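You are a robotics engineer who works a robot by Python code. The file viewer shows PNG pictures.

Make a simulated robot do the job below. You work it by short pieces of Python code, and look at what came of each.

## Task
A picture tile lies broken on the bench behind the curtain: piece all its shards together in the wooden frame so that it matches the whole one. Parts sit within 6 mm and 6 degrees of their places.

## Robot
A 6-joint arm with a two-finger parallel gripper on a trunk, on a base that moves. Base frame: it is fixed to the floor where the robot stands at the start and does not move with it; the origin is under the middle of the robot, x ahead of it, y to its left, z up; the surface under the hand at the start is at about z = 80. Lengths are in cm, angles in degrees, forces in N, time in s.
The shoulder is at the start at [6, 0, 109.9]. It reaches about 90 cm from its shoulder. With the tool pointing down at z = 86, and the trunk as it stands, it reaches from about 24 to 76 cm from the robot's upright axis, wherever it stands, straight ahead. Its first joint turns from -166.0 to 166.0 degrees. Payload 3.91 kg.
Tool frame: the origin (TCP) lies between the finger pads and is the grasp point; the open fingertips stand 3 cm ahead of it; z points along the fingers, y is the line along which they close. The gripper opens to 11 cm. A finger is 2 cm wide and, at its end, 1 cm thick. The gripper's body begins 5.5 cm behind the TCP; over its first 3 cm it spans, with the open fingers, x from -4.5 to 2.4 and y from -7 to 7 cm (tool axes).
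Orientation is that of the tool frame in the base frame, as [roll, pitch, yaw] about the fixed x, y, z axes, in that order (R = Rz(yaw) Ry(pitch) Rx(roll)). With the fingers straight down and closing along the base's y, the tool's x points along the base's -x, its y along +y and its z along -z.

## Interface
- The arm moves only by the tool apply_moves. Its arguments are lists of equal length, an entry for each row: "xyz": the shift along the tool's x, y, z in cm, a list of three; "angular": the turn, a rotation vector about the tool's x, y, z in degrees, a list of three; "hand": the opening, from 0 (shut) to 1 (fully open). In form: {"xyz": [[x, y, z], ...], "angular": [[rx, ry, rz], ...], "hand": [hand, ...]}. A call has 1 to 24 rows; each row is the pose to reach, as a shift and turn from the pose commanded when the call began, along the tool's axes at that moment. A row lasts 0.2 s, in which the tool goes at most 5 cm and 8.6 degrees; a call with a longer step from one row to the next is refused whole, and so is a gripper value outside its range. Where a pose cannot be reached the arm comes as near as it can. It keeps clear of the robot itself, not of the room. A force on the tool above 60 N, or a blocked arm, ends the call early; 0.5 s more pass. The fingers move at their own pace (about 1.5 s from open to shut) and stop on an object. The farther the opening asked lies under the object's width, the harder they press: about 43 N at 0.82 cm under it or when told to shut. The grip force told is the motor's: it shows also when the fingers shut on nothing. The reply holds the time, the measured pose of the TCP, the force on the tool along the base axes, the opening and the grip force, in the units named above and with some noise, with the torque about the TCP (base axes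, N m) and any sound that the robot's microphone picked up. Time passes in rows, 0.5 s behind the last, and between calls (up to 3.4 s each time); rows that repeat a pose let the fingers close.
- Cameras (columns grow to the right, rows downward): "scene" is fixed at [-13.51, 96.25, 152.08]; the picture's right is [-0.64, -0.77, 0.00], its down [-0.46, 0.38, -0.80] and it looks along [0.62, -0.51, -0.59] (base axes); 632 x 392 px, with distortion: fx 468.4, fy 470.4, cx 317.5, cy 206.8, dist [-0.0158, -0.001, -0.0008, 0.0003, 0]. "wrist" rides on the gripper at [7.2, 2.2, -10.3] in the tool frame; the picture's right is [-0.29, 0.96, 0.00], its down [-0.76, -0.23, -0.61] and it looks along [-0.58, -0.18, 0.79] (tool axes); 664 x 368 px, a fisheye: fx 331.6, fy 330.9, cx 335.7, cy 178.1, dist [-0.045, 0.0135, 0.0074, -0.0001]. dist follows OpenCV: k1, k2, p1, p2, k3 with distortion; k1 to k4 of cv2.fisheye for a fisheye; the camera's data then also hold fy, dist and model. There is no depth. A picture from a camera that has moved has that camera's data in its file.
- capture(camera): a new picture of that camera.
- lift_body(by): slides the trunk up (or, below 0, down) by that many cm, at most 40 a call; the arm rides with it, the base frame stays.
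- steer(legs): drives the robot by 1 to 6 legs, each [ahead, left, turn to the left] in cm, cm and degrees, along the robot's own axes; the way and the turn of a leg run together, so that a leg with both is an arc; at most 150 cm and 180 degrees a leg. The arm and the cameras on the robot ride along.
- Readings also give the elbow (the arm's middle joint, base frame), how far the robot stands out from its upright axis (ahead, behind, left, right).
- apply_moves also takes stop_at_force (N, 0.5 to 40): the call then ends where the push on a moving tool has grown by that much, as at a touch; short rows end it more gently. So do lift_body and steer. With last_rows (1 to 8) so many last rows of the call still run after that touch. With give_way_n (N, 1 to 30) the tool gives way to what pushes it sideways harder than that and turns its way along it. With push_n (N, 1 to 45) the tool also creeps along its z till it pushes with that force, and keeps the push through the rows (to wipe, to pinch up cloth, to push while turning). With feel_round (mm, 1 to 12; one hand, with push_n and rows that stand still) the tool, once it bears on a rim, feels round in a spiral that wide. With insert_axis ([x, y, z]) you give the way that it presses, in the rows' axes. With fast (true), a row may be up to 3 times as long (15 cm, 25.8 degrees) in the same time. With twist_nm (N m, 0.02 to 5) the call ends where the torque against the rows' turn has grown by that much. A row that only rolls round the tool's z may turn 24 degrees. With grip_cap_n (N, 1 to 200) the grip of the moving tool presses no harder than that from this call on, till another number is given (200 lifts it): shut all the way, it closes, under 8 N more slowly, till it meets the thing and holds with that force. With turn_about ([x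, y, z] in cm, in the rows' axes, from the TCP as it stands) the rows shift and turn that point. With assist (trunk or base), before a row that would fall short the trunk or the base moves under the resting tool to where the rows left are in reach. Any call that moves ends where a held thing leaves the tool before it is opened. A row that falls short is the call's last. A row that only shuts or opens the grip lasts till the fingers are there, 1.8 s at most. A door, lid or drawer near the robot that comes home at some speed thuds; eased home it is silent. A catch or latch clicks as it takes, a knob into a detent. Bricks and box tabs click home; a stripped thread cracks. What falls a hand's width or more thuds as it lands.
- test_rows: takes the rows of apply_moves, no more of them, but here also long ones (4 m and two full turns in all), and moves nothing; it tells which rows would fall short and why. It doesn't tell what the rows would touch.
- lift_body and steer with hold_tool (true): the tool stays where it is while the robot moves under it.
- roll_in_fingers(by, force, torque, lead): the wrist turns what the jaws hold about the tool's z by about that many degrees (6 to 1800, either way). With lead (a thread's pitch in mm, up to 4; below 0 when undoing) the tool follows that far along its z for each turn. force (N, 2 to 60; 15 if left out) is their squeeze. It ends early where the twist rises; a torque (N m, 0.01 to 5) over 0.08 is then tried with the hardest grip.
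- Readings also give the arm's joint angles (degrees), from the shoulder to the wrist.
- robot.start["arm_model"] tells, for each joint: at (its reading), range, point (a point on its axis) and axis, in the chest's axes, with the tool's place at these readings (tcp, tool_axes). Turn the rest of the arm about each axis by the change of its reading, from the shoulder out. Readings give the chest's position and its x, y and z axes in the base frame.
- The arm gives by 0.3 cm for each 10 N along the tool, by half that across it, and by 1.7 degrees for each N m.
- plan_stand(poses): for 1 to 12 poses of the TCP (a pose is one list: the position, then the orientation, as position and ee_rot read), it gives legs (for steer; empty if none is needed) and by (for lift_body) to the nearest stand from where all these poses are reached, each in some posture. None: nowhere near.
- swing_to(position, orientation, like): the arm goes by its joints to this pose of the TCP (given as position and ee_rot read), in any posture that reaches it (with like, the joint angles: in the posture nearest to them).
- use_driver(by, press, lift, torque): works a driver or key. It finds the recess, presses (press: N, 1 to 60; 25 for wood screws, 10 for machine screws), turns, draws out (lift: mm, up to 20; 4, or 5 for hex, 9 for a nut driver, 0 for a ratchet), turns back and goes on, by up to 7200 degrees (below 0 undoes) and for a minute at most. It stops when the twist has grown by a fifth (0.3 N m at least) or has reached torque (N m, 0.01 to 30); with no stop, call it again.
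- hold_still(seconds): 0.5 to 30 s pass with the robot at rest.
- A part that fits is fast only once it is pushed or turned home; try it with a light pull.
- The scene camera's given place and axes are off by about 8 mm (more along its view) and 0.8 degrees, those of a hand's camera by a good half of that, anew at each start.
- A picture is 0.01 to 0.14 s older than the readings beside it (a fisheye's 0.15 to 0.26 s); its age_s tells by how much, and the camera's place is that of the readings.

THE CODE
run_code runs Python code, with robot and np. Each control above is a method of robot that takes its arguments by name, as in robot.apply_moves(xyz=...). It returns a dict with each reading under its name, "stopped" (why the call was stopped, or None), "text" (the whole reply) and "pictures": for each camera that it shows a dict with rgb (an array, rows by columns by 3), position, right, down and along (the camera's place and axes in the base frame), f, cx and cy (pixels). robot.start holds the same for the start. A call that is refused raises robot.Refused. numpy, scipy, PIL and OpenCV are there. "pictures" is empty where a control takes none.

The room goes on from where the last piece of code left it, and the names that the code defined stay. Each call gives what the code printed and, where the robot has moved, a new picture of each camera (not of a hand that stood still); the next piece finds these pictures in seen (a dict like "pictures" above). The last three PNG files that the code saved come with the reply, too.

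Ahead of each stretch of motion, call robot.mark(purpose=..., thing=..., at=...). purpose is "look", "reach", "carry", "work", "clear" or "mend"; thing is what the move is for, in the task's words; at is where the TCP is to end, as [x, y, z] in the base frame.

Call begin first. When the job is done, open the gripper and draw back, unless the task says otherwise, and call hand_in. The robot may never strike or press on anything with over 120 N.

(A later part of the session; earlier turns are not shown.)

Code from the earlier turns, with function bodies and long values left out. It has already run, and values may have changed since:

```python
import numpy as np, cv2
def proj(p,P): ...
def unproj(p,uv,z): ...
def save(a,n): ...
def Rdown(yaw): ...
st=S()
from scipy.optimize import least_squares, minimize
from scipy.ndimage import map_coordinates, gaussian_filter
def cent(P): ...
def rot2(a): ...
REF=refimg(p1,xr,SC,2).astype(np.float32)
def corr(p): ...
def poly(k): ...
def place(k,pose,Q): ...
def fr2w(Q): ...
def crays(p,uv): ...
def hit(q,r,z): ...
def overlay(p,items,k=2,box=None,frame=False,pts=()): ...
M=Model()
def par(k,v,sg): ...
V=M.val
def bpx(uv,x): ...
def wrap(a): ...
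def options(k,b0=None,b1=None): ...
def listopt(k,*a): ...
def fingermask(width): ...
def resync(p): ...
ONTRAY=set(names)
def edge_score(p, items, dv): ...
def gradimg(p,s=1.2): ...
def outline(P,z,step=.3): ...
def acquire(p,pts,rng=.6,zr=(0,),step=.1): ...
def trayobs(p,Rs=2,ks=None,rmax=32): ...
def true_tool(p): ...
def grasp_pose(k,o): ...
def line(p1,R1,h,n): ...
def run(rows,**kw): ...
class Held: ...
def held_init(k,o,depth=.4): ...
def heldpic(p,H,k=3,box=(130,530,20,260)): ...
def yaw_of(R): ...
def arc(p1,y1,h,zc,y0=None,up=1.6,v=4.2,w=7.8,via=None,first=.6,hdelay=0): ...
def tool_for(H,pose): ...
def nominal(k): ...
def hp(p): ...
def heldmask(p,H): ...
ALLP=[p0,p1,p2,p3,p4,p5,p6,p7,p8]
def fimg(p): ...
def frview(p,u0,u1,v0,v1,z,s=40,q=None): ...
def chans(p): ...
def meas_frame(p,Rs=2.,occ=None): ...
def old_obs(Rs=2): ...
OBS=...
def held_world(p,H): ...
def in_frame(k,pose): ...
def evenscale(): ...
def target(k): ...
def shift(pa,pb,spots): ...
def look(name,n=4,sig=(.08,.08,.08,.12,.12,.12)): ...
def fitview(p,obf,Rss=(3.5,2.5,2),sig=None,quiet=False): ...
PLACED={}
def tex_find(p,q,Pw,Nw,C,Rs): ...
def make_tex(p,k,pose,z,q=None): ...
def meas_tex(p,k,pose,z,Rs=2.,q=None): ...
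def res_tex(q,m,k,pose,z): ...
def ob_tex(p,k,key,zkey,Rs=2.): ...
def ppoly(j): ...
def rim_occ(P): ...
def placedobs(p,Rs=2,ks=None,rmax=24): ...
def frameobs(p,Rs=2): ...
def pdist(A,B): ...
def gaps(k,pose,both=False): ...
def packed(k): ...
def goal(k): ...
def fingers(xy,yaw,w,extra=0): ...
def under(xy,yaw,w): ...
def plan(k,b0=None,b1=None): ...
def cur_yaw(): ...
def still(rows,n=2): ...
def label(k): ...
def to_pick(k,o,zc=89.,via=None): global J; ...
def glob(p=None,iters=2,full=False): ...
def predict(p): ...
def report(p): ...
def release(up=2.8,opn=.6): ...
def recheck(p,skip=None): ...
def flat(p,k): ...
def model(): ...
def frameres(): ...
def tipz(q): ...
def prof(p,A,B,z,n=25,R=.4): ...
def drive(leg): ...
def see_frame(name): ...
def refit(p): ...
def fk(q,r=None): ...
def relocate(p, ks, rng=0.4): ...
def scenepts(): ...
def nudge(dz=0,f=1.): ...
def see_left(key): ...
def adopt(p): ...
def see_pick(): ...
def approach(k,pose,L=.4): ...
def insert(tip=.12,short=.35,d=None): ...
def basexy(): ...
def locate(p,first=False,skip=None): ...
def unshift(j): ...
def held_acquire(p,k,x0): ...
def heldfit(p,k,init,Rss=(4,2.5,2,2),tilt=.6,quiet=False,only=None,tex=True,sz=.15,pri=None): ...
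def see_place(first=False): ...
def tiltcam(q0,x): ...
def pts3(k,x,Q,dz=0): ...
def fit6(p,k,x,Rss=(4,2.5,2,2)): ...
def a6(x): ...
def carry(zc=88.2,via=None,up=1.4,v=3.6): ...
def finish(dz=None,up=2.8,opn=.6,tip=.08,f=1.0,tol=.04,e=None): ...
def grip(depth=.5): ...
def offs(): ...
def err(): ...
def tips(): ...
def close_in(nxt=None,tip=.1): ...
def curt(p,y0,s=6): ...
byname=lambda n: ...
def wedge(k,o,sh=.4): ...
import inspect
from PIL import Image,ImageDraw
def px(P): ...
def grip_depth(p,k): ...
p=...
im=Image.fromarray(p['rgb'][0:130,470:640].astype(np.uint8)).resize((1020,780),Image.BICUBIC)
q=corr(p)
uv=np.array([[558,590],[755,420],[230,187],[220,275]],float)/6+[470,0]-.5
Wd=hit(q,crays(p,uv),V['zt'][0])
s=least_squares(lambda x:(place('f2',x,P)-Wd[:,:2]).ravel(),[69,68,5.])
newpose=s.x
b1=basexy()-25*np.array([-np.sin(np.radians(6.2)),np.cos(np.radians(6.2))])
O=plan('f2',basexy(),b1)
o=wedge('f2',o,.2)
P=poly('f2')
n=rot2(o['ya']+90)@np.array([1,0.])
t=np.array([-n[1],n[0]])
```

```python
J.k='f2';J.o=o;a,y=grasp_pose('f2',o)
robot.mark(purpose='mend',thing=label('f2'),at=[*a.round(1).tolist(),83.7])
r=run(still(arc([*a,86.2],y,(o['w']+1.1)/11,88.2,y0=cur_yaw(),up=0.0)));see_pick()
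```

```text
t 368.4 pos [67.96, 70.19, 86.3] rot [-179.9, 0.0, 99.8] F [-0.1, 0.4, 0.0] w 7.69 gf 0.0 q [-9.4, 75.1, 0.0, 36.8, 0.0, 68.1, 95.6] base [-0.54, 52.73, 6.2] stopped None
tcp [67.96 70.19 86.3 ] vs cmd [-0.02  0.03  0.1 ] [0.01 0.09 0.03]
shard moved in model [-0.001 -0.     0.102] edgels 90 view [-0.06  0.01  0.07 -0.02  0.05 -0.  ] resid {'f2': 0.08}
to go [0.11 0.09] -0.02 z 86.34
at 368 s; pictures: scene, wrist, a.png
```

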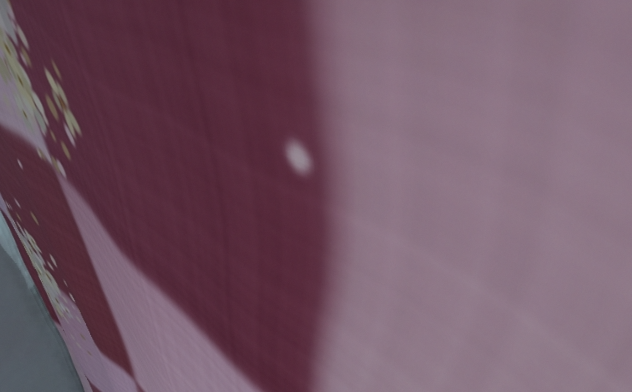

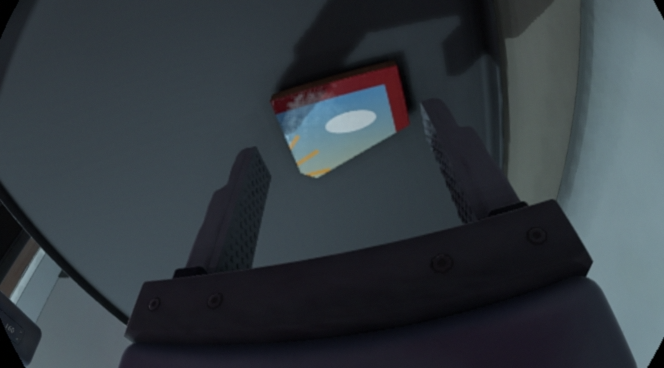

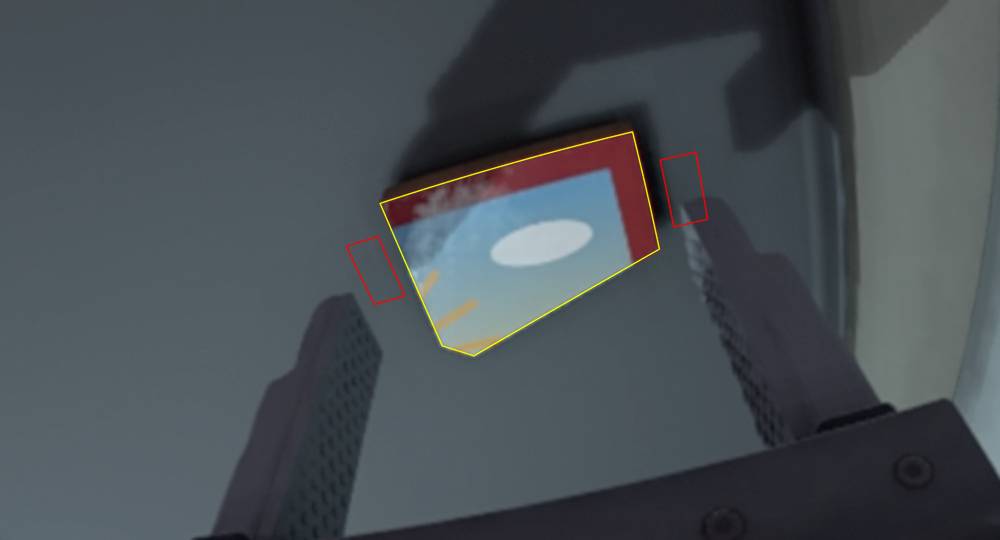

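```python
print(grip(.56));save(heldpic(J.pg,J.H),'a.png')
```

```text
t 370.4 pos [67.98, 70.41, 83.64] rot [-179.8, 0.3, 99.9] F [-1.1, 0.0, 0.4] w 6.5 gf 27.2 q [-9.5, 78.2, 0.0, 35.0, 0.0, 66.8, 95.7] base [-0.54, 52.73, 6.2] stopped None
width 6.5 expected 6.59
tcp [68.01 70.43 83.63] vs cmd [ 0.03  0.26 -0.04] [-0.23  0.16  0.1 ]
held f2 [ 0.29 -0.33 90.09 -2.4  -0.   -0.15] depth 0.60 mad 0.10 tex 73 0.15 {'R': (3, -0.0), 'T': (3, -0.2), 'k5': (12, 0.0), 'm4': (6, 0.0), 'n1': (57, 0.1)}
from plan [ 0.03 -0.06 -0.22  0.07 -0.   -0.15]
True
at 370 s; pictures: scene, wrist, a.png
```

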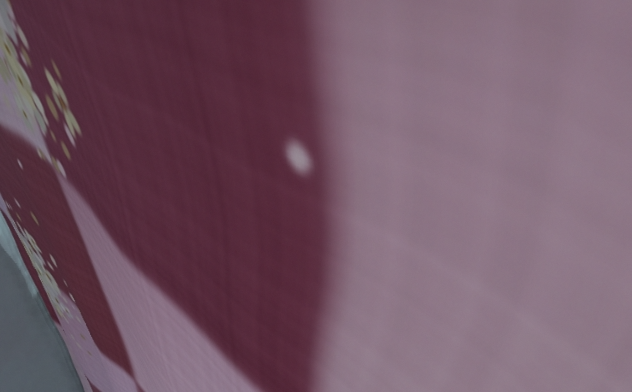

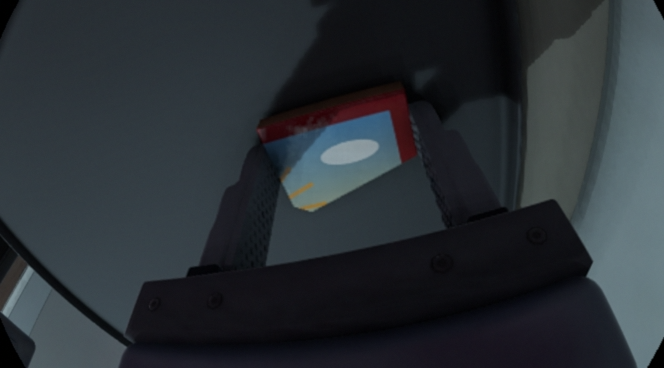

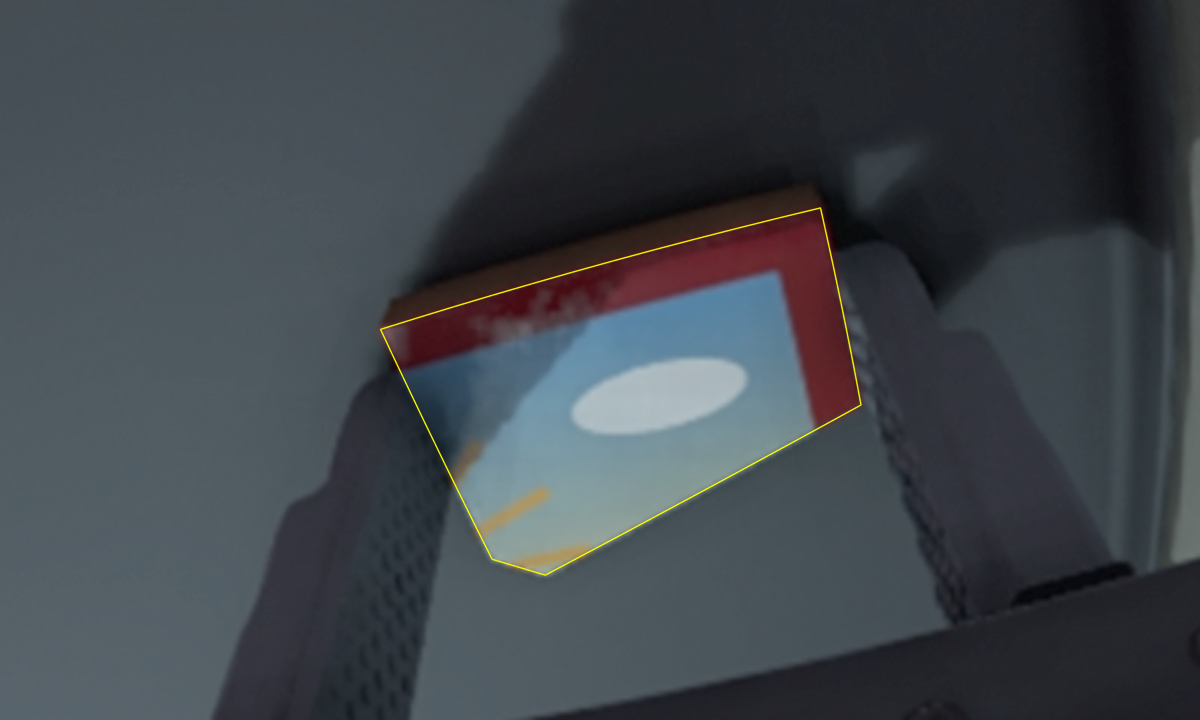

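```python
k=J.k;o=J.o;g=goal(k);d=np.array([.27,-.2]);xy,y=tool_for(J.H,g);y=o['y1']+wrap(y-o['y1']);ONTRAY.discard(k)
hd=np.radians(st.last['robot x, y, heading'][2]);pre=xy+d+26*np.array([-np.sin(hd),np.cos(hd)]);print(xy,pre,np.linalg.norm(pre-basexy()))
robot.mark(purpose='carry',thing=label(k),at=[*xy.round(1).tolist(),85.1])
r=run(still(arc([*pre,88.0],y,0,88.2,y0=cur_yaw(),via=[-2,0],up=1.4,v=3.4)))
if r['stopped'] is None:
    p=look('f2mid2');H=heldfit(p,k,J.H.x,Rss=(5,3.5,2.5,2),pri=J.pri);print('since grip',(H.x-J.Hg.x).round(2));save(heldpic(p,H),'a.png')
```

```text
[64.03109414 -9.37896709] [61.49311089 16.26895798] 66.94944618797027
t 375.3 pos [61.68, 16.57, 87.89] rot [180.0, 0.0, 5.3] F [0.0, 1.0, -0.2] w 6.5 gf 27.2 q [39.1, 78.8, 0.0, 25.9, 0.0, 75.3, 141.6] base [-0.54, 52.73, 6.2] stopped None
tcp [61.78 16.56 87.94] vs cmd [ 0.29  0.29 -0.06] [ 0.02 -0.01  0.27]
held f2 [ 0.31 -0.31 89.69 -2.4  -0.02 -0.21] depth 0.60 mad 0.35 tex 73 0.32 {'R': (4, 0.2), 'T': (65, -0.2), 'k5': (12, -0.2), 'm4': (6, 0.1), 'n1': (56, 0.1)}
since grip [ 0.01  0.01 -0.4  -0.   -0.01 -0.06]
at 375 s; pictures: scene, wrist, a.png
```

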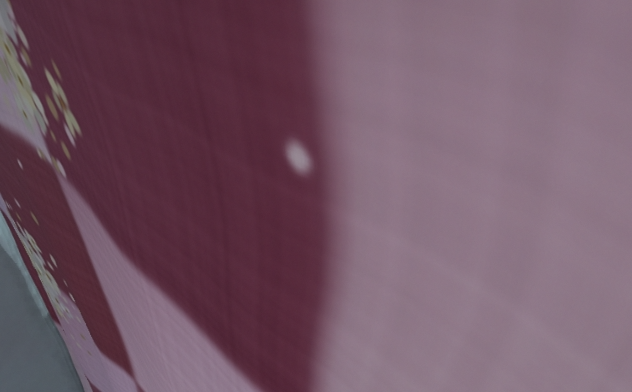

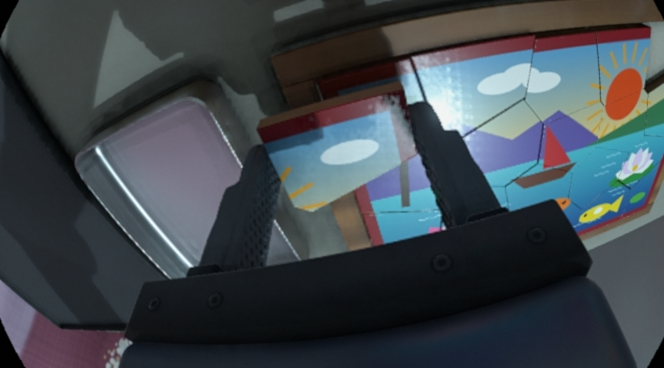

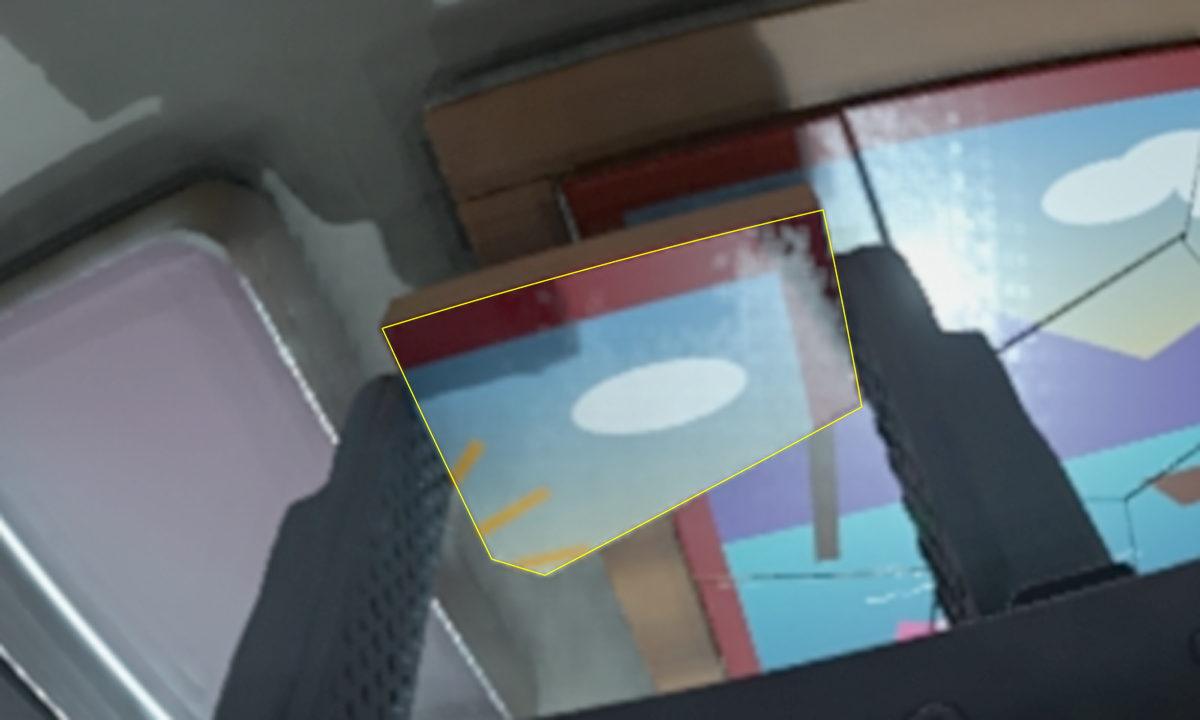

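```python
drive([0,-26,0]);print(st.p,basexy())
if st.last['stopped'] is None: see_place(True);print(V[('view',J.p['name'])].round(2),V[('base',st.base)].round(2))
```

```text
t 377.2 pos [64.58, -9.12, 87.99] rot [-179.9, 0.0, 5.5] F [0.4, 0.1, -0.8] w 6.5 gf 27.1 q [39.0, 78.6, 0.0, 26.1, 0.1, 75.3, 141.6] base [2.33, 25.95, 6.2] stopped None
[2.41, 26.36, 109.88] [68.0, 29.6, 29.6, 47.8]
standoff 32.0
[ 64.36311089 -10.51104202  88.        ] [ 8.324895 27.00379 ]
tcp [64.69 -9.04 88.  ] vs cmd [0.33 1.47 0.  ] [ 0.13 -0.03  0.45]
held f2 [ 0.31 -0.34 90.38 -2.42 -0.01 -0.08] depth 0.58 mad 0.43 tex 66 0.26 {'R': (4, -0.5), 'T': (34, -0.6), 'k5': (12, -0.1), 'm4': (6, 0.2), 'n1': (57, 0.0)}
since the grip [ 0.01 -0.01  0.3  -0.02 -0.01  0.07]
to goal [-0.681 -0.063 -0.881] tips over tops 2.83 bottom over floor 3.41 tilt [ 0.13 -0.05]
gaps now {'R': [0.14, 0.2], 'T': [-0.58, -0.47], 'k5': [0.01, 0.07], 'm4': [0.63, 0.64], 'n1': [0.64, 0.73]} at goal {'R': [0.16, 0.16], 'T': [0.16, 0.17], 'k5': [0.06, 0.03], 'm4': [0.11, 0.11], 'n1': [0.03, 0.03]}
resid {'frame': (29, 0.22), 'n4t': (26, 0.51), 'f3t': (17, 0.08), 'm4t': (23, 0.14), 'k3t': (35, 0.2), 'n1t': (29, 0.15), 'f5t': (37, 0.13), 'k5t': (43, 0.24), 'n3t': (50, 0.13), 'k1t': (51, 0.15)}
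[-0.17 -0.22 -0.1  -0.08  0.   -0.01] [ 0.02 -0.26 -0.03  0.05  0.02  0.12]
at 377 s; pictures: scene, wrist, a.png
```

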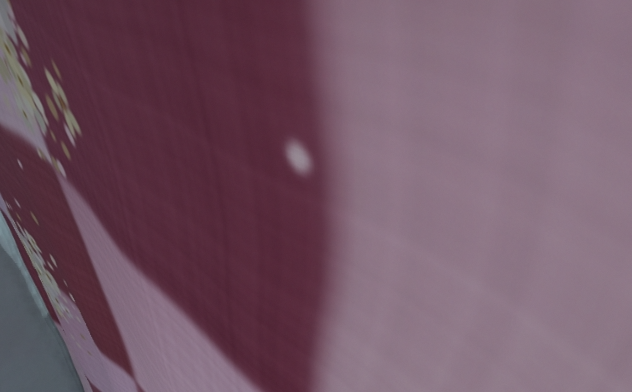

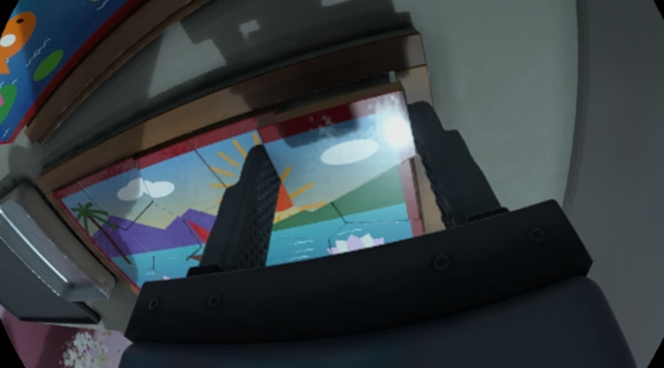

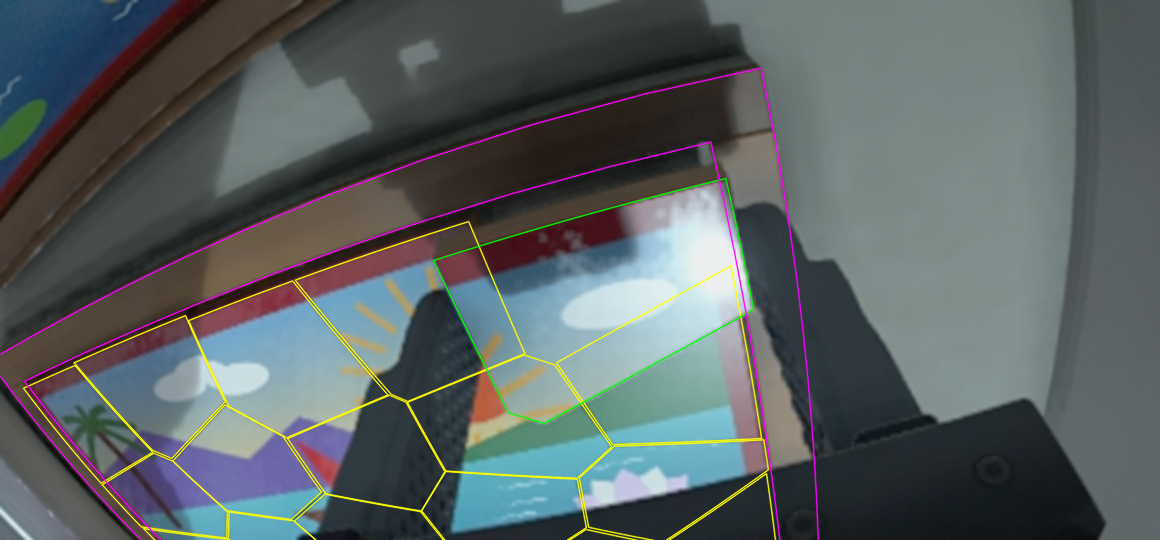

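```python
p=look('f2over2');J.H=J.H0=J.Hg;heldmask(p,J.H);J.p=p;locate(p,True);J.ob=OBS[p['name']];report(p);adopt(p);J.from_=st.p.copy()
insert(tip=.2,short=.55,d=[.3,-.2])
```

```text
tcp [64.69 -9.04 88.  ] vs cmd [-0.04  0.29  0.18] [ 0.09 -0.02  0.32]
to goal [-0.695 -0.055 -0.592] tips over tops 2.83 bottom over floor 3.42 tilt [ 0.13 -0.05]
gaps now {'R': [0.14, 0.18], 'T': [-0.57, -0.5], 'k5': [0.04, 0.06], 'm4': [0.65, 0.66], 'n1': [0.66, 0.73]} at goal {'R': [0.16, 0.16], 'T': [0.16, 0.17], 'k5': [0.06, 0.03], 'm4': [0.11, 0.11], 'n1': [0.03, 0.03]}
resid {'frame': (30, 0.2), 'n4t': (26, 0.51), 'f3t': (17, 0.1), 'm4t': (23, 0.14), 'k3t': (35, 0.26), 'n1t': (29, 0.12), 'f5t': (38, 0.12), 'k5t': (43, 0.24), 'n3t': (50, 0.13), 'k1t': (51, 0.15)}
approach [ 0.3 -0.2] clear 0.26 under [['rim'], ['k5']] {'k5', 'rim'} z 85.2
t 379.2 pos [64.17, -9.3, 85.47] rot [-179.8, -0.1, 5.0] F [0.1, 0.0, -0.4] w 6.5 gf 27.1 q [39.4, 80.5, 0.0, 26.7, 0.1, 72.8, 141.8] base [2.33, 25.95, 6.2] stopped None
tcp [64.3  -9.26 85.43] vs cmd [0.11 0.23 0.23] [ 0.1  -0.    0.32]
to goal [-0.258 -0.05  -0.059] tips over tops 0.27 bottom over floor 0.87 tilt [0.13 0.03]
gaps now {'R': [0.18, 0.19], 'T': [-0.1, -0.09], 'k5': [0.03, 0.01], 'm4': [0.3, 0.3], 'n1': [0.29, 0.29]} at goal {'R': [0.16, 0.16], 'T': [0.16, 0.16], 'k5': [0.06, 0.03], 'm4': [0.11, 0.11], 'n1': [0.03, 0.03]}
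resid {'frame': (31, 0.2), 'f3t': (16, 0.11), 'm4t': (47, 0.15), 'n1t': (48, 0.14), 'f5t': (17, 0.18), 'k5t': (45, 0.19), 'n3t': (52, 0.1), 'k1t': (52, 0.14)}
came out [0.097 0.16  0.068]
at 379 s; pictures: scene, wrist, a.png
```

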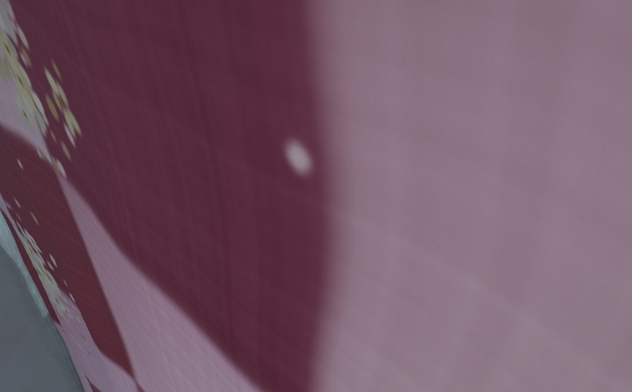

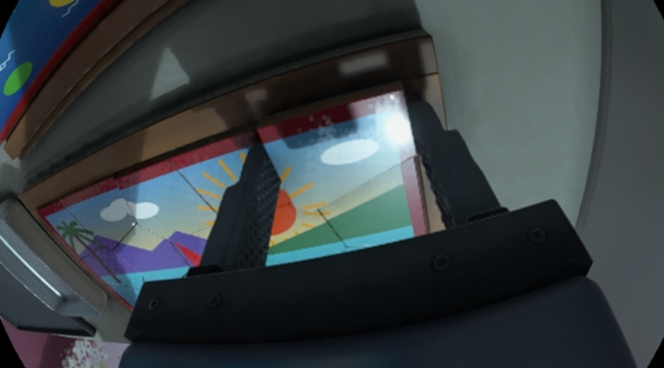

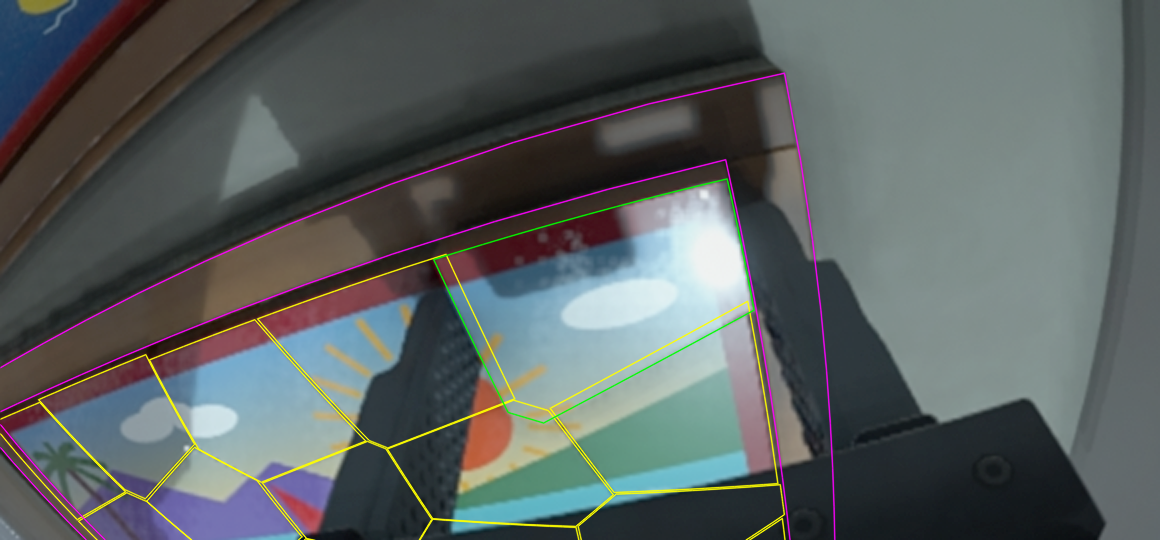

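```python
P0=st.p.copy()
r=run(still([(P0+dd,st.R,0) for dd in([-.08,-.11,0],[-.17,-.11,-.1],[-.23,-.09,-.19])]),stop_at_force=6);see_place()
```

```text
t 380.4 pos [63.93, -9.4, 85.08] rot [-179.8, -0.1, 5.0] F [0.1, -0.7, -0.4] w 6.5 gf 26.8 q [39.6, 80.3, 0.0, 27.6, 0.1, 72.2, 141.5] base [2.33, 25.95, 6.2] stopped None
tcp [63.95 -9.41 85.05] vs cmd [-0.12  0.02 -0.03] [ 0.08 -0.01  0.23]
to goal [ 0.067  0.109 -0.047] tips over tops 0.06 bottom over floor 0.66 tilt [0.15 0.03]
gaps now {'R': [0.05, 0.06], 'T': [0.24, 0.24], 'k5': [0.16, 0.14], 'm4': [0.12, 0.12], 'n1': [-0.07, -0.07]} at goal {'R': [0.16, 0.16], 'T': [0.16, 0.16], 'k5': [0.06, 0.03], 'm4': [0.11, 0.11], 'n1': [0.03, 0.03]}
resid {'frame': (31, 0.22), 'f3t': (20, 0.08), 'm4t': (42, 0.14), 'n1t': (48, 0.15), 'f5t': (20, 0.15), 'k5t': (58, 0.21), 'n3t': (54, 0.13), 'k1t': (52, 0.12)}
came out [-0.096 -0.07  -0.019]
at 380 s; pictures: scene, wrist, a.png
```

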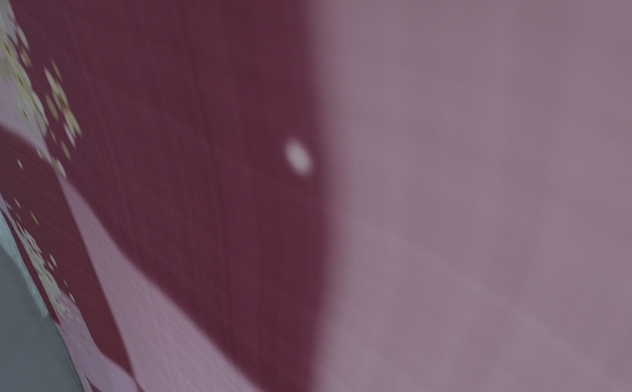

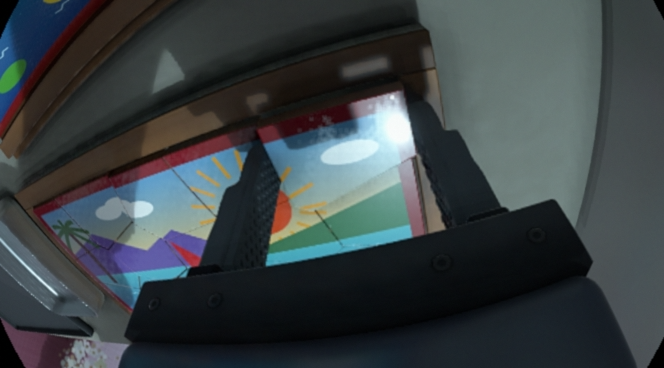

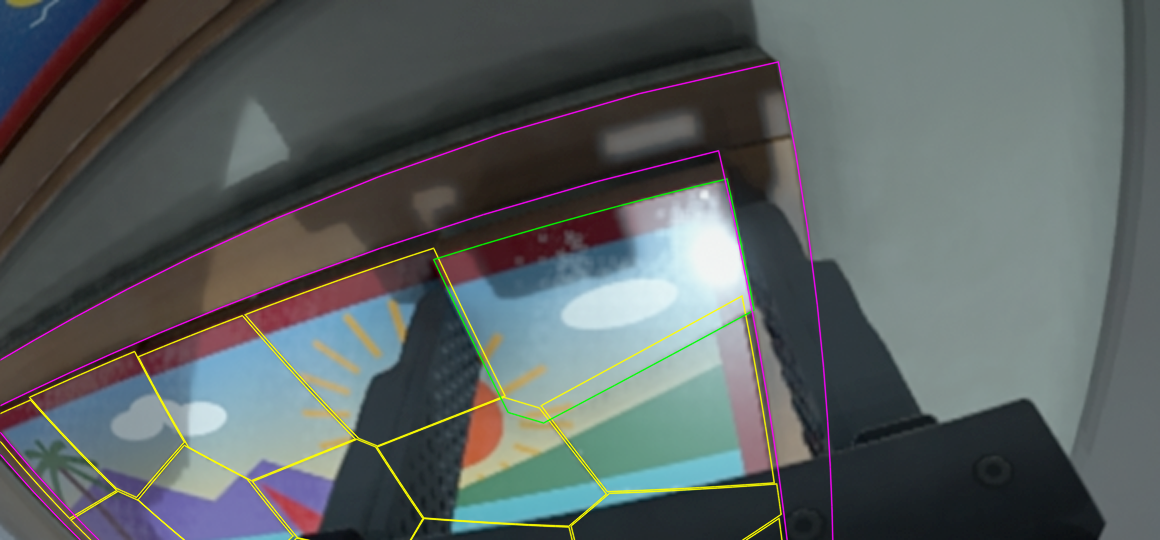

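```python
nudge(dz=0,f=.9)
```

```text
nudge [0.061 0.098 0.   ]
t 381.2 pos [63.91, -9.35, 85.18] rot [-179.8, 0.0, 5.0] F [0.5, 0.1, -0.8] w 6.5 gf 27.0 q [39.5, 80.4, 0.0, 27.5, 0.1, 72.2, 141.6] base [2.33, 25.95, 6.2] stopped None
tcp [63.94 -9.3  85.2 ] vs cmd [-0.08  0.09  0.14] [0.09 0.05 0.15]
to goal [-0.016 -0.006 -0.045] tips over tops 0.03 bottom over floor 0.63 tilt [0.17 0.03]
gaps now {'R': [0.16, 0.17], 'T': [0.14, 0.15], 'k5': [0.05, 0.03], 'm4': [0.12, 0.12], 'n1': [0.05, 0.05]} at goal {'R': [0.16, 0.16], 'T': [0.16, 0.16], 'k5': [0.06, 0.03], 'm4': [0.11, 0.11], 'n1': [0.03, 0.03]}
resid {'frame': (34, 0.16), 'f3t': (17, 0.05), 'm4t': (45, 0.18), 'n1t': (48, 0.17), 'f5t': (18, 0.14), 'k5t': (53, 0.21), 'n3t': (53, 0.15), 'k1t': (52, 0.16)}
came out [ 0.023  0.016 -0.027]
at 381 s; pictures: scene, wrist, a.png
```

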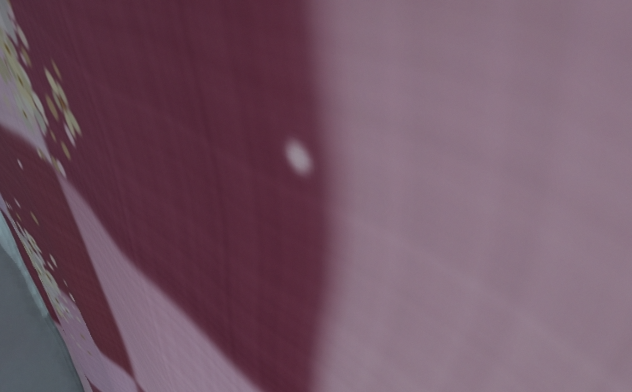

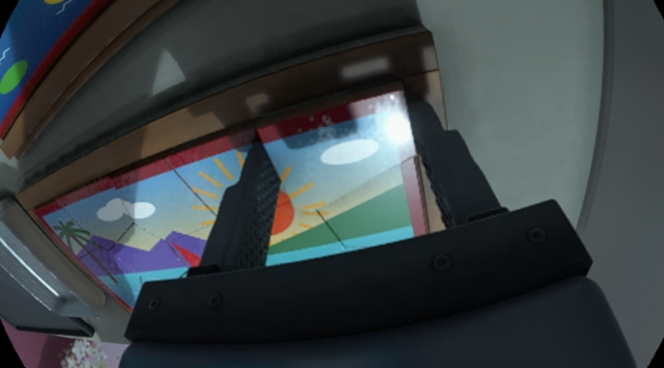

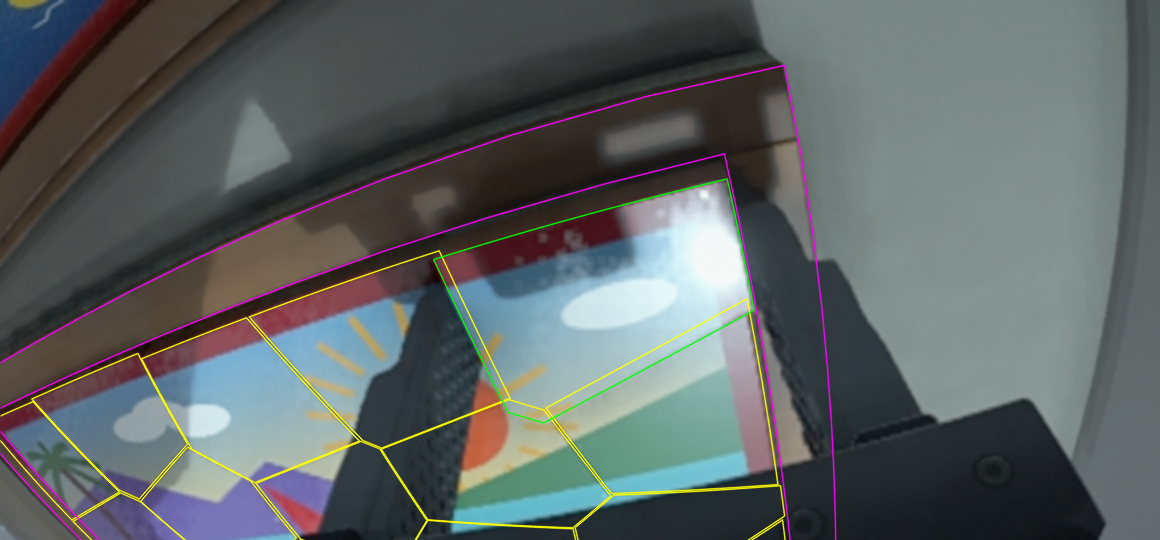

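```python
finish(e=[0,0,0],dz=0);offs()
```

```text
last step [0. 0. 0.] dz 0.00 {'k5', 'rim'}
t 383.0 pos [63.94, -9.23, 87.98] rot [-179.8, 0.0, 5.0] F [0.3, -0.5, 0.0] w 7.1 gf 0.0 q [39.5, 77.6, 0.0, 28.3, 0.1, 74.3, 141.7] base [2.33, 25.95, 6.2] stopped None
tcp [63.97 -9.23 87.96] vs cmd [-0.08  0.15  0.13] [0.12 0.07 0.09]
from release [0.084 0.002 0.448] gaps {'R': [0.15, 0.18], 'T': [0.03, 0.09], 'k5': [0.04, 0.06], 'm4': [0.19, 0.19], 'n1': [0.1, 0.16]} off place [0.05 0.06 0.51]
flat? f2 height -0.06 lean [-0.4  0. ] n 77 mad 0.11
resid {'frame': (32, 0.13), 'n4t': (41, 0.43), 'f3t': (16, 0.04), 'm4t': (57, 0.12), 'k3t': (50, 0.2), 'n1t': (51, 0.11), 'f5t': (37, 0.1), 'k5t': (83, 0.18), 'n3t': (50, 0.12), 'k1t': (52, 0.15), 'f2t': (75, 0.17)}
{'n4': [0.01, 0.01, -0.08], 'k2': [-0.0, -0.01, 0.08], 'f3': [-0.09, -0.01, 0.17], 'm4': [-0.06, 0.05, 0.24], 'k3': [0.07, 0.03, 0.25], 'n1': [0.04, 0.12, 0.02], 'n5': [0.04, 0.1, -0.29], 'm3': [0.02, 0.14, -0.45], 'm5': [0.0, 0.11, -0.0], 'f5': [0.02, 0.04, 0.2], 'f4': [0.04, -0.09, 0.14], 'm1': [0.05, -0.12, -0.11], 'k5': [-0.14, -0.02, 0.27], 'n3': [-0.17, -0.02, 0.03], 'k1': [0.06, -0.09, -0.21], 'f1': [-0.01, -0.06, -0.04], 'm2': [-0.02, -0.12, 0.4], 'n2': [0.07, -0.18, -0.62], 'k4': [-0.03, -0.1, -0.4], 'f2': [0.05, 0.06, 0.51]}
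at 383 s; pictures: scene, wrist, a.png, b.png
```

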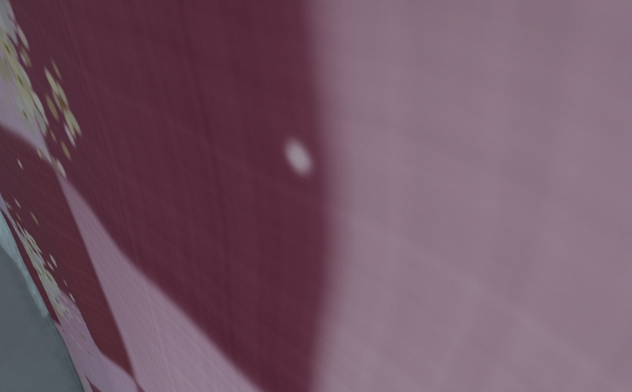

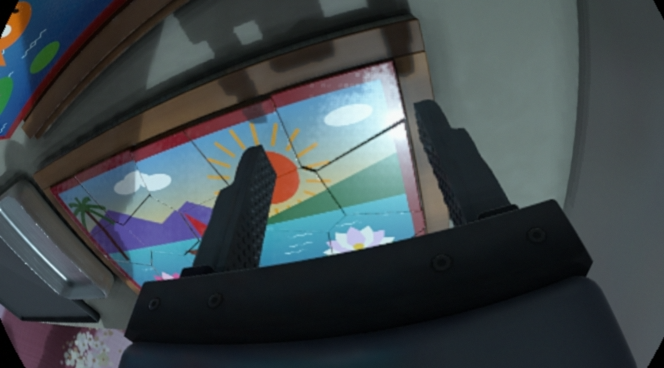

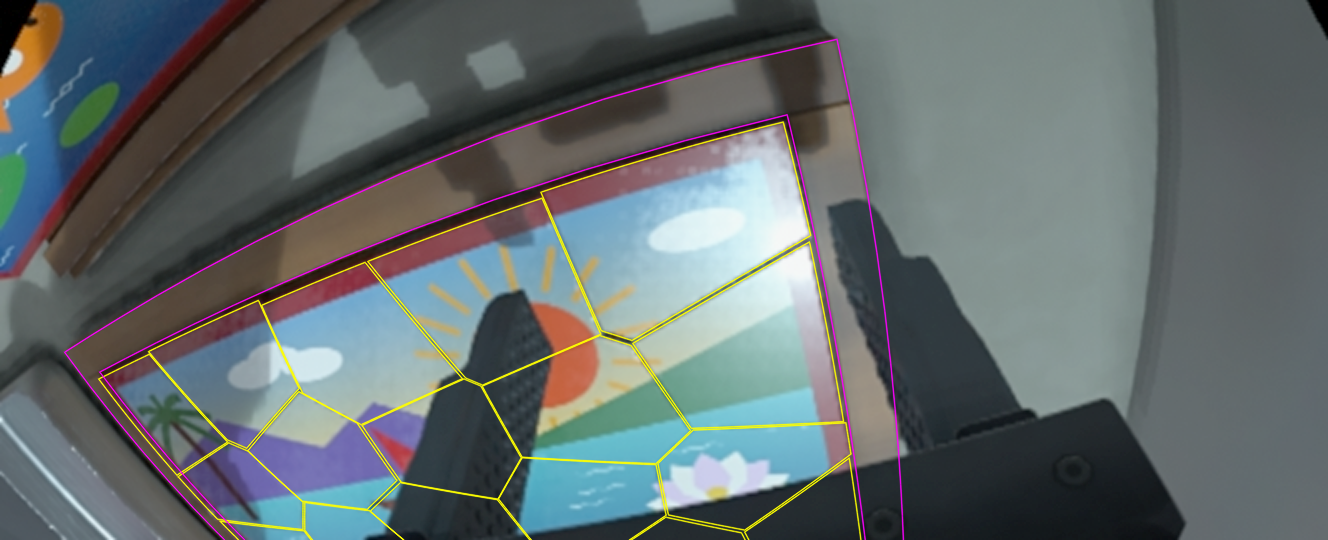

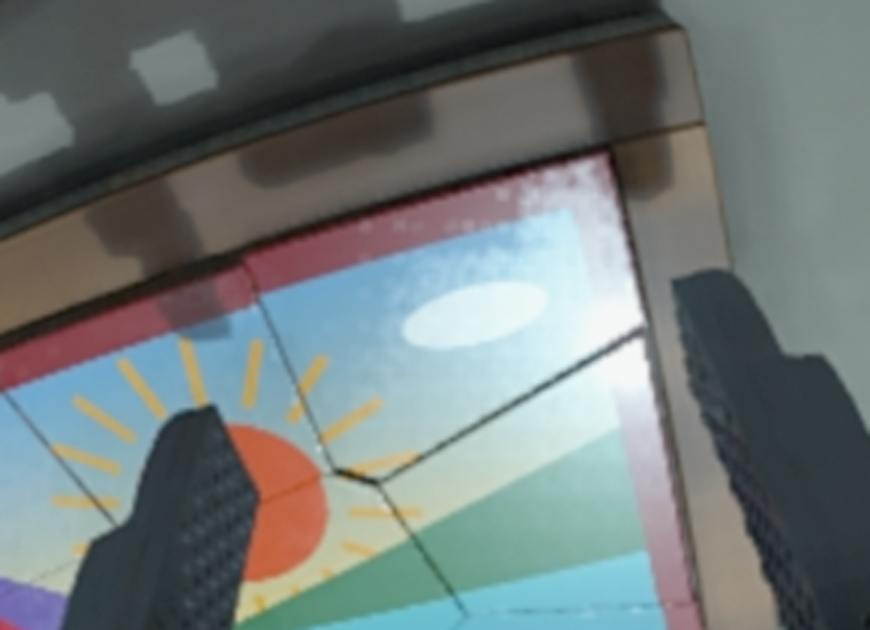

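```python
P0=st.p.copy();P1=np.array([61.5,1.5,101.]);y0=cur_yaw();y1=y0+wrap(-168-y0)
robot.mark(purpose='clear',thing='the pieced tile',at=P1.tolist())
C=np.r_[P0[:2]+[-.5,1],98.];rows=[]
for s_ in np.linspace(0,1,9)[1:]:
    u=s_*s_*(3-2*s_);rows.append(((1-u)**2*P0+2*u*(1-u)*C+u*u*P1,Rdown(y0+(y1-y0)*u),1.0))
r=run(still(rows))
p=look('final');save(p['rgb'],'a.png')
Image.fromarray(np.clip(p['rgb'],0,255).astype(np.uint8)[0:270,120:560]).resize((1320,810),Image.BICUBIC).save('a.png')
```

```text
t 385.2 pos [61.61, 1.58, 101.04] rot [179.7, -0.2, 12.2] F [-0.9, -0.3, -0.1] w 11.01 gf 0.1 q [31.8, 53.4, 0.0, 52.8, -0.2, 73.5, 142.3] base [2.33, 25.95, 6.2] stopped None
tcp [ 61.6    1.59 101.16] vs cmd [0.1  0.09 0.16] [-0.22 -0.18  0.17]
at 385 s; pictures: scene, wrist, a.png
```

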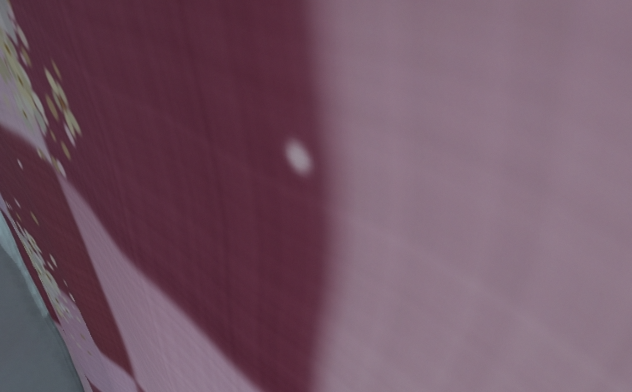

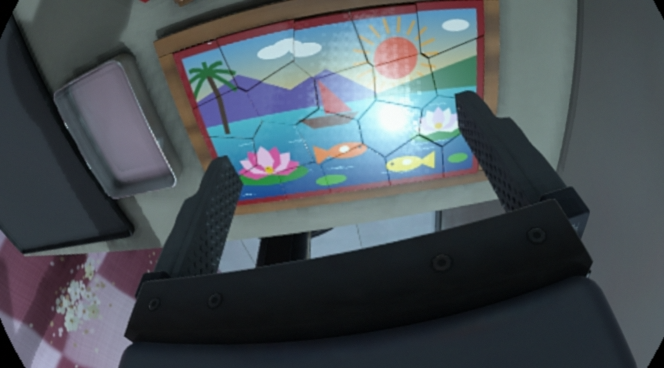

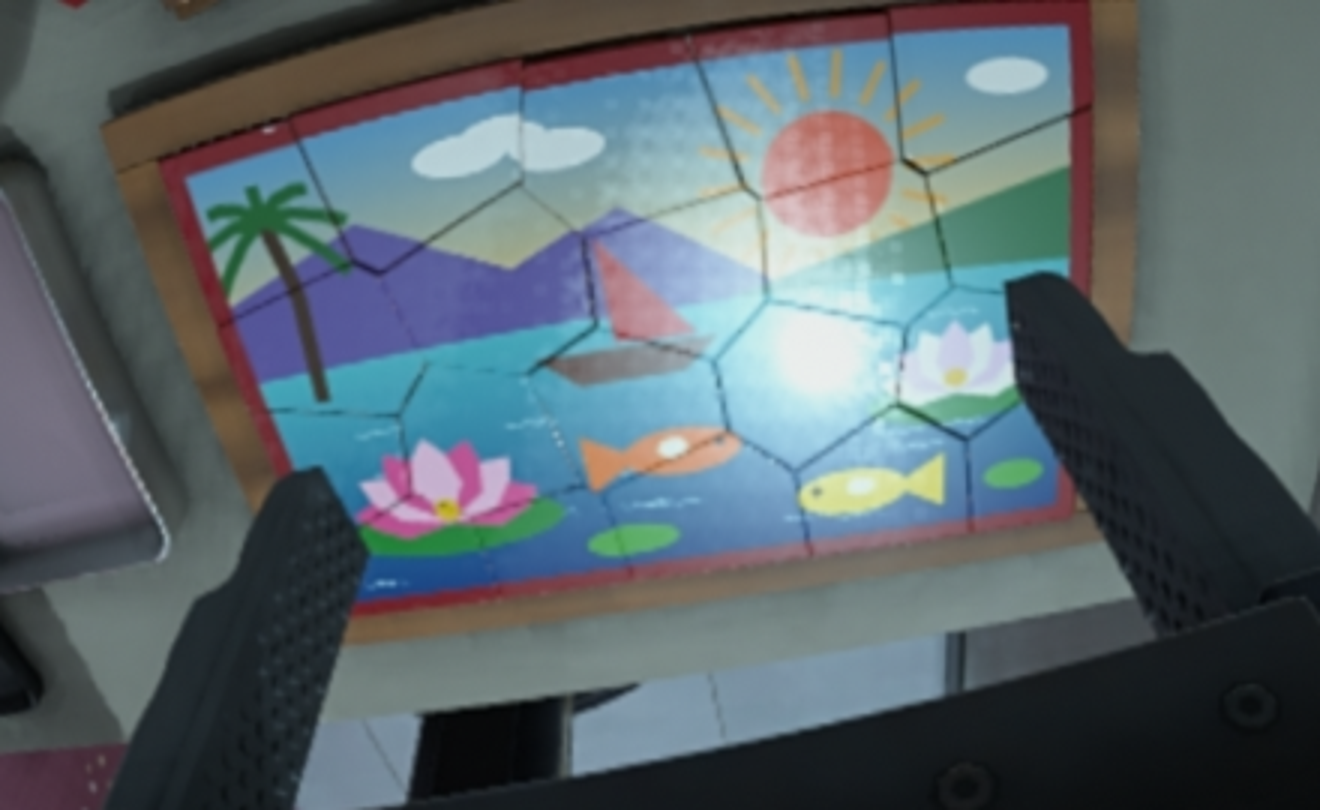

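```python
try:
    locate(p,True);recheck(p)
except Exception as e: print('err',e)
offs()
q=corr(p)
u,v=np.meshgrid(np.linspace(-16.5,16.5,825),np.linspace(11.5,-11.5,575));G_=fr2w(np.c_[u.ravel(),v.ravel()])
uv=proj(q,np.c_[G_,np.full(len(G_),V['zs'][0])]);uv=uv[0] if isinstance(uv,tuple) else uv
A_=cv2.remap(np.clip(p['rgb'],0,255).astype(np.uint8),uv[:,0].reshape(u.shape).astype(np.float32),uv[:,1].reshape(u.shape).astype(np.float32),cv2.INTER_CUBIC)
print(type(REF),getattr(REF,'shape',None),getattr(REF,'dtype',None),np.max(REF))
Rf=np.array(REF);Rf=(Rf*255 if Rf.max()<=1.5 else Rf).clip(0,255).astype(np.uint8)
B_=np.zeros_like(A_);B_[37:537,37:787]=cv2.resize(Rf,(750,500),interpolation=cv2.INTER_CUBIC)
Image.fromarray(np.vstack([A_,B_])).save('a.png')
for k in PLACED:
    try: flat(p,k)
    except Exception as e: print(k,'n/a')
```

```text
shifted m3 [-0.013 -0.049 -0.002]
{'n4': [0.01, 0.01, -0.08], 'k2': [-0.0, -0.01, 0.07], 'f3': [-0.09, -0.01, 0.17], 'm4': [-0.06, 0.05, 0.23], 'k3': [0.07, 0.03, 0.32], 'n1': [0.03, 0.12, 0.02], 'n5': [0.04, 0.1, -0.31], 'm3': [0.01, 0.09, -0.46], 'm5': [0.0, 0.11, 0.02], 'f5': [0.02, 0.04, 0.2], 'f4': [0.04, -0.09, 0.14], 'm1': [0.04, -0.11, -0.19], 'k5': [-0.14, -0.02, 0.27], 'n3': [-0.17, -0.02, 0.03], 'k1': [0.06, -0.09, -0.21], 'f1': [-0.02, -0.06, -0.01], 'm2': [-0.02, -0.12, 0.39], 'n2': [0.07, -0.18, -0.62], 'k4': [-0.03, -0.1, -0.4], 'f2': [0.05, 0.06, 0.47]}
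<class 'numpy.ndarray'> (480, 680, 3) float32 245.0
flat? n4 height 0.32 lean [ 2.2 -1.1] n 13 mad 0.08
flat? k2 height -0.22 lean [1.2 0.5] n 79 mad 0.17
flat? f3 height -0.17 lean [-0.1  0.4] n 83 mad 0.21
flat? m4 height -0.08 lean [ 0.7 -0. ] n 80 mad 0.15
flat? k3 height 0.01 lean [ 0.1 -1.1] n 76 mad 0.18
flat? n1 height -0.21 lean [1.  1.8] n 51 mad 0.09
flat? n5 height -0.01 lean [1.4 1. ] n 86 mad 0.14
flat? m3 height 0.05 lean [-0.3 -0. ] n 98 mad 0.15
flat? m5 height -0.72 lean [-0.4  2. ] n 39 mad 0.10
flat? f5 height 0.12 lean [ 2.1 -0.3] n 39 mad 0.11
flat? f4 height 0.05 lean [-0.3 -0.4] n 66 mad 0.11
flat? m1 height 0.18 lean [-3.1 -0.4] n 59 mad 0.13
flat? k5 height -0.13 lean [-0.4 -0.3] n 105 mad 0.35
flat? n3 height 0.10 lean [ 0.1 -0.3] n 56 mad 0.11
flat? k1 height 0.19 lean [-0.9 -2.3] n 55 mad 0.10
flat? f1 height -0.01 lean [-0.7  1.1] n 68 mad 0.11
flat? m2 height 0.19 lean [-0.5 -0.1] n 41 mad 0.11
flat? n2 height 1.89 lean [-1.5 -4.6] n 71 mad 0.17
flat? k4 height -0.17 lean [-0.2 -0.3] n 112 mad 0.09
flat? f2 height -0.45 lean [-1.3  1.3] n 80 mad 0.10
at 385 s; pictures: a.png
```

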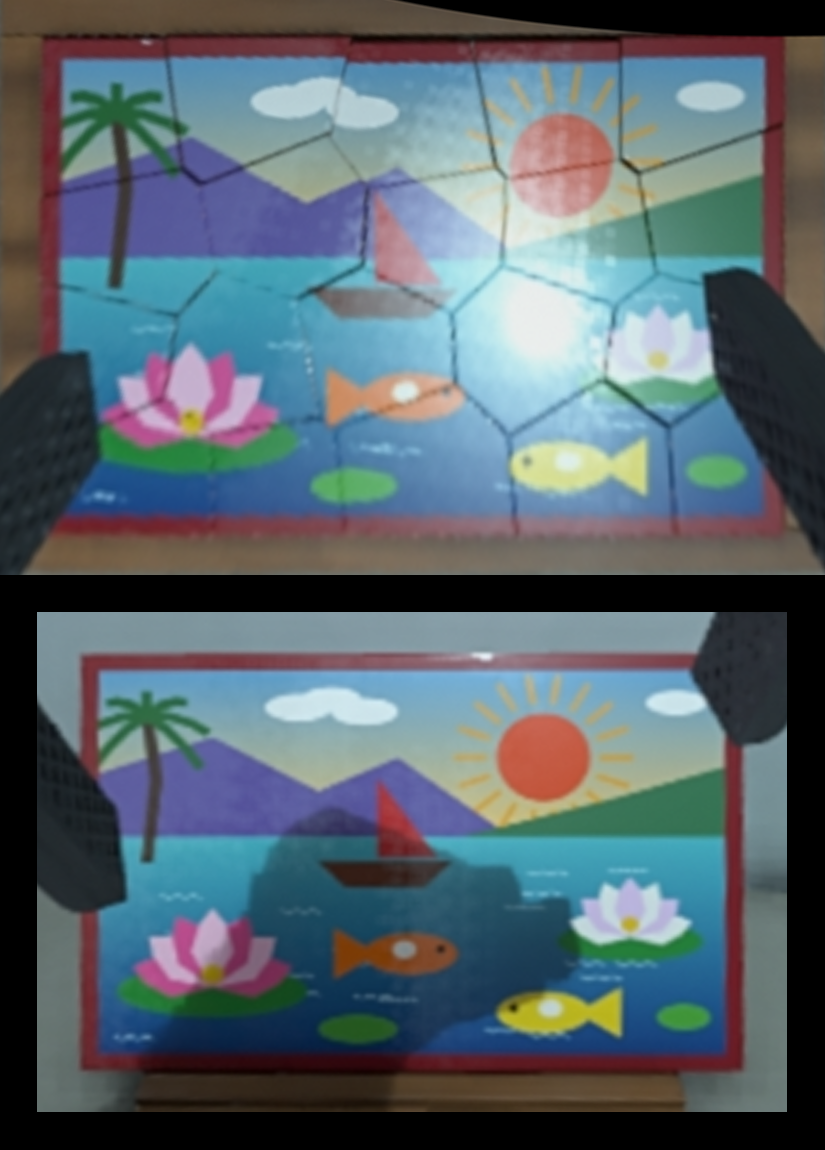

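```python
red=A_[...,0].astype(float)-A_[...,2]
def edge_y(x0,x1,y0,y1):
    pr=red[y0:y1,x0:x1].mean(1);g_=np.abs(np.gradient(gaussian_filter(pr,1)));i=g_.argmax();w=g_[max(i-3,0):i+4];return ((np.arange(max(i-3,0),i+4)[:len(w)]*w).sum()/w.sum()+y0-287)/25
print('inner edge of near red border (cm from centre):',{n:round(edge_y(a,b,505,524),2) for n,(a,b) in dict(n2a=(90,140),n2b=(160,205),m1a=(222,270),m1b=(290,338),n5a=(352,400),n5b=(450,505),m3=(540,660),m5=(690,750)).items()})
allp=ALLP if isinstance(ALLP,dict) else {x['name']:x for x in ALLP}
names=[n for n in allp if n.startswith(('n2','m2','f1')) and 'over' not in n and 'hover' not in n and 'grip' not in n];print(names)
for n in names[-3:]:
    for k in('m1','n2'):
        if k=='n2' and not n.startswith('n2'): continue
        try: print(n,end=' ');flat(allp[n],k)
        except Exception as e: print('n/a')
Image.fromarray(A_[400:575,30:560]).resize((1590,525),Image.BICUBIC).save('a.png')
```

```text
inner edge of near red border (cm from centre): {'n2a': np.float64(9.12), 'n2b': np.float64(9.16), 'm1a': np.float64(9.16), 'm1b': np.float64(9.16), 'n5a': np.float64(9.12), 'n5b': np.float64(9.16), 'm3': np.float64(9.16), 'm5': np.float64(9.16)}
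[]
at 385 s; pictures: a.png
```

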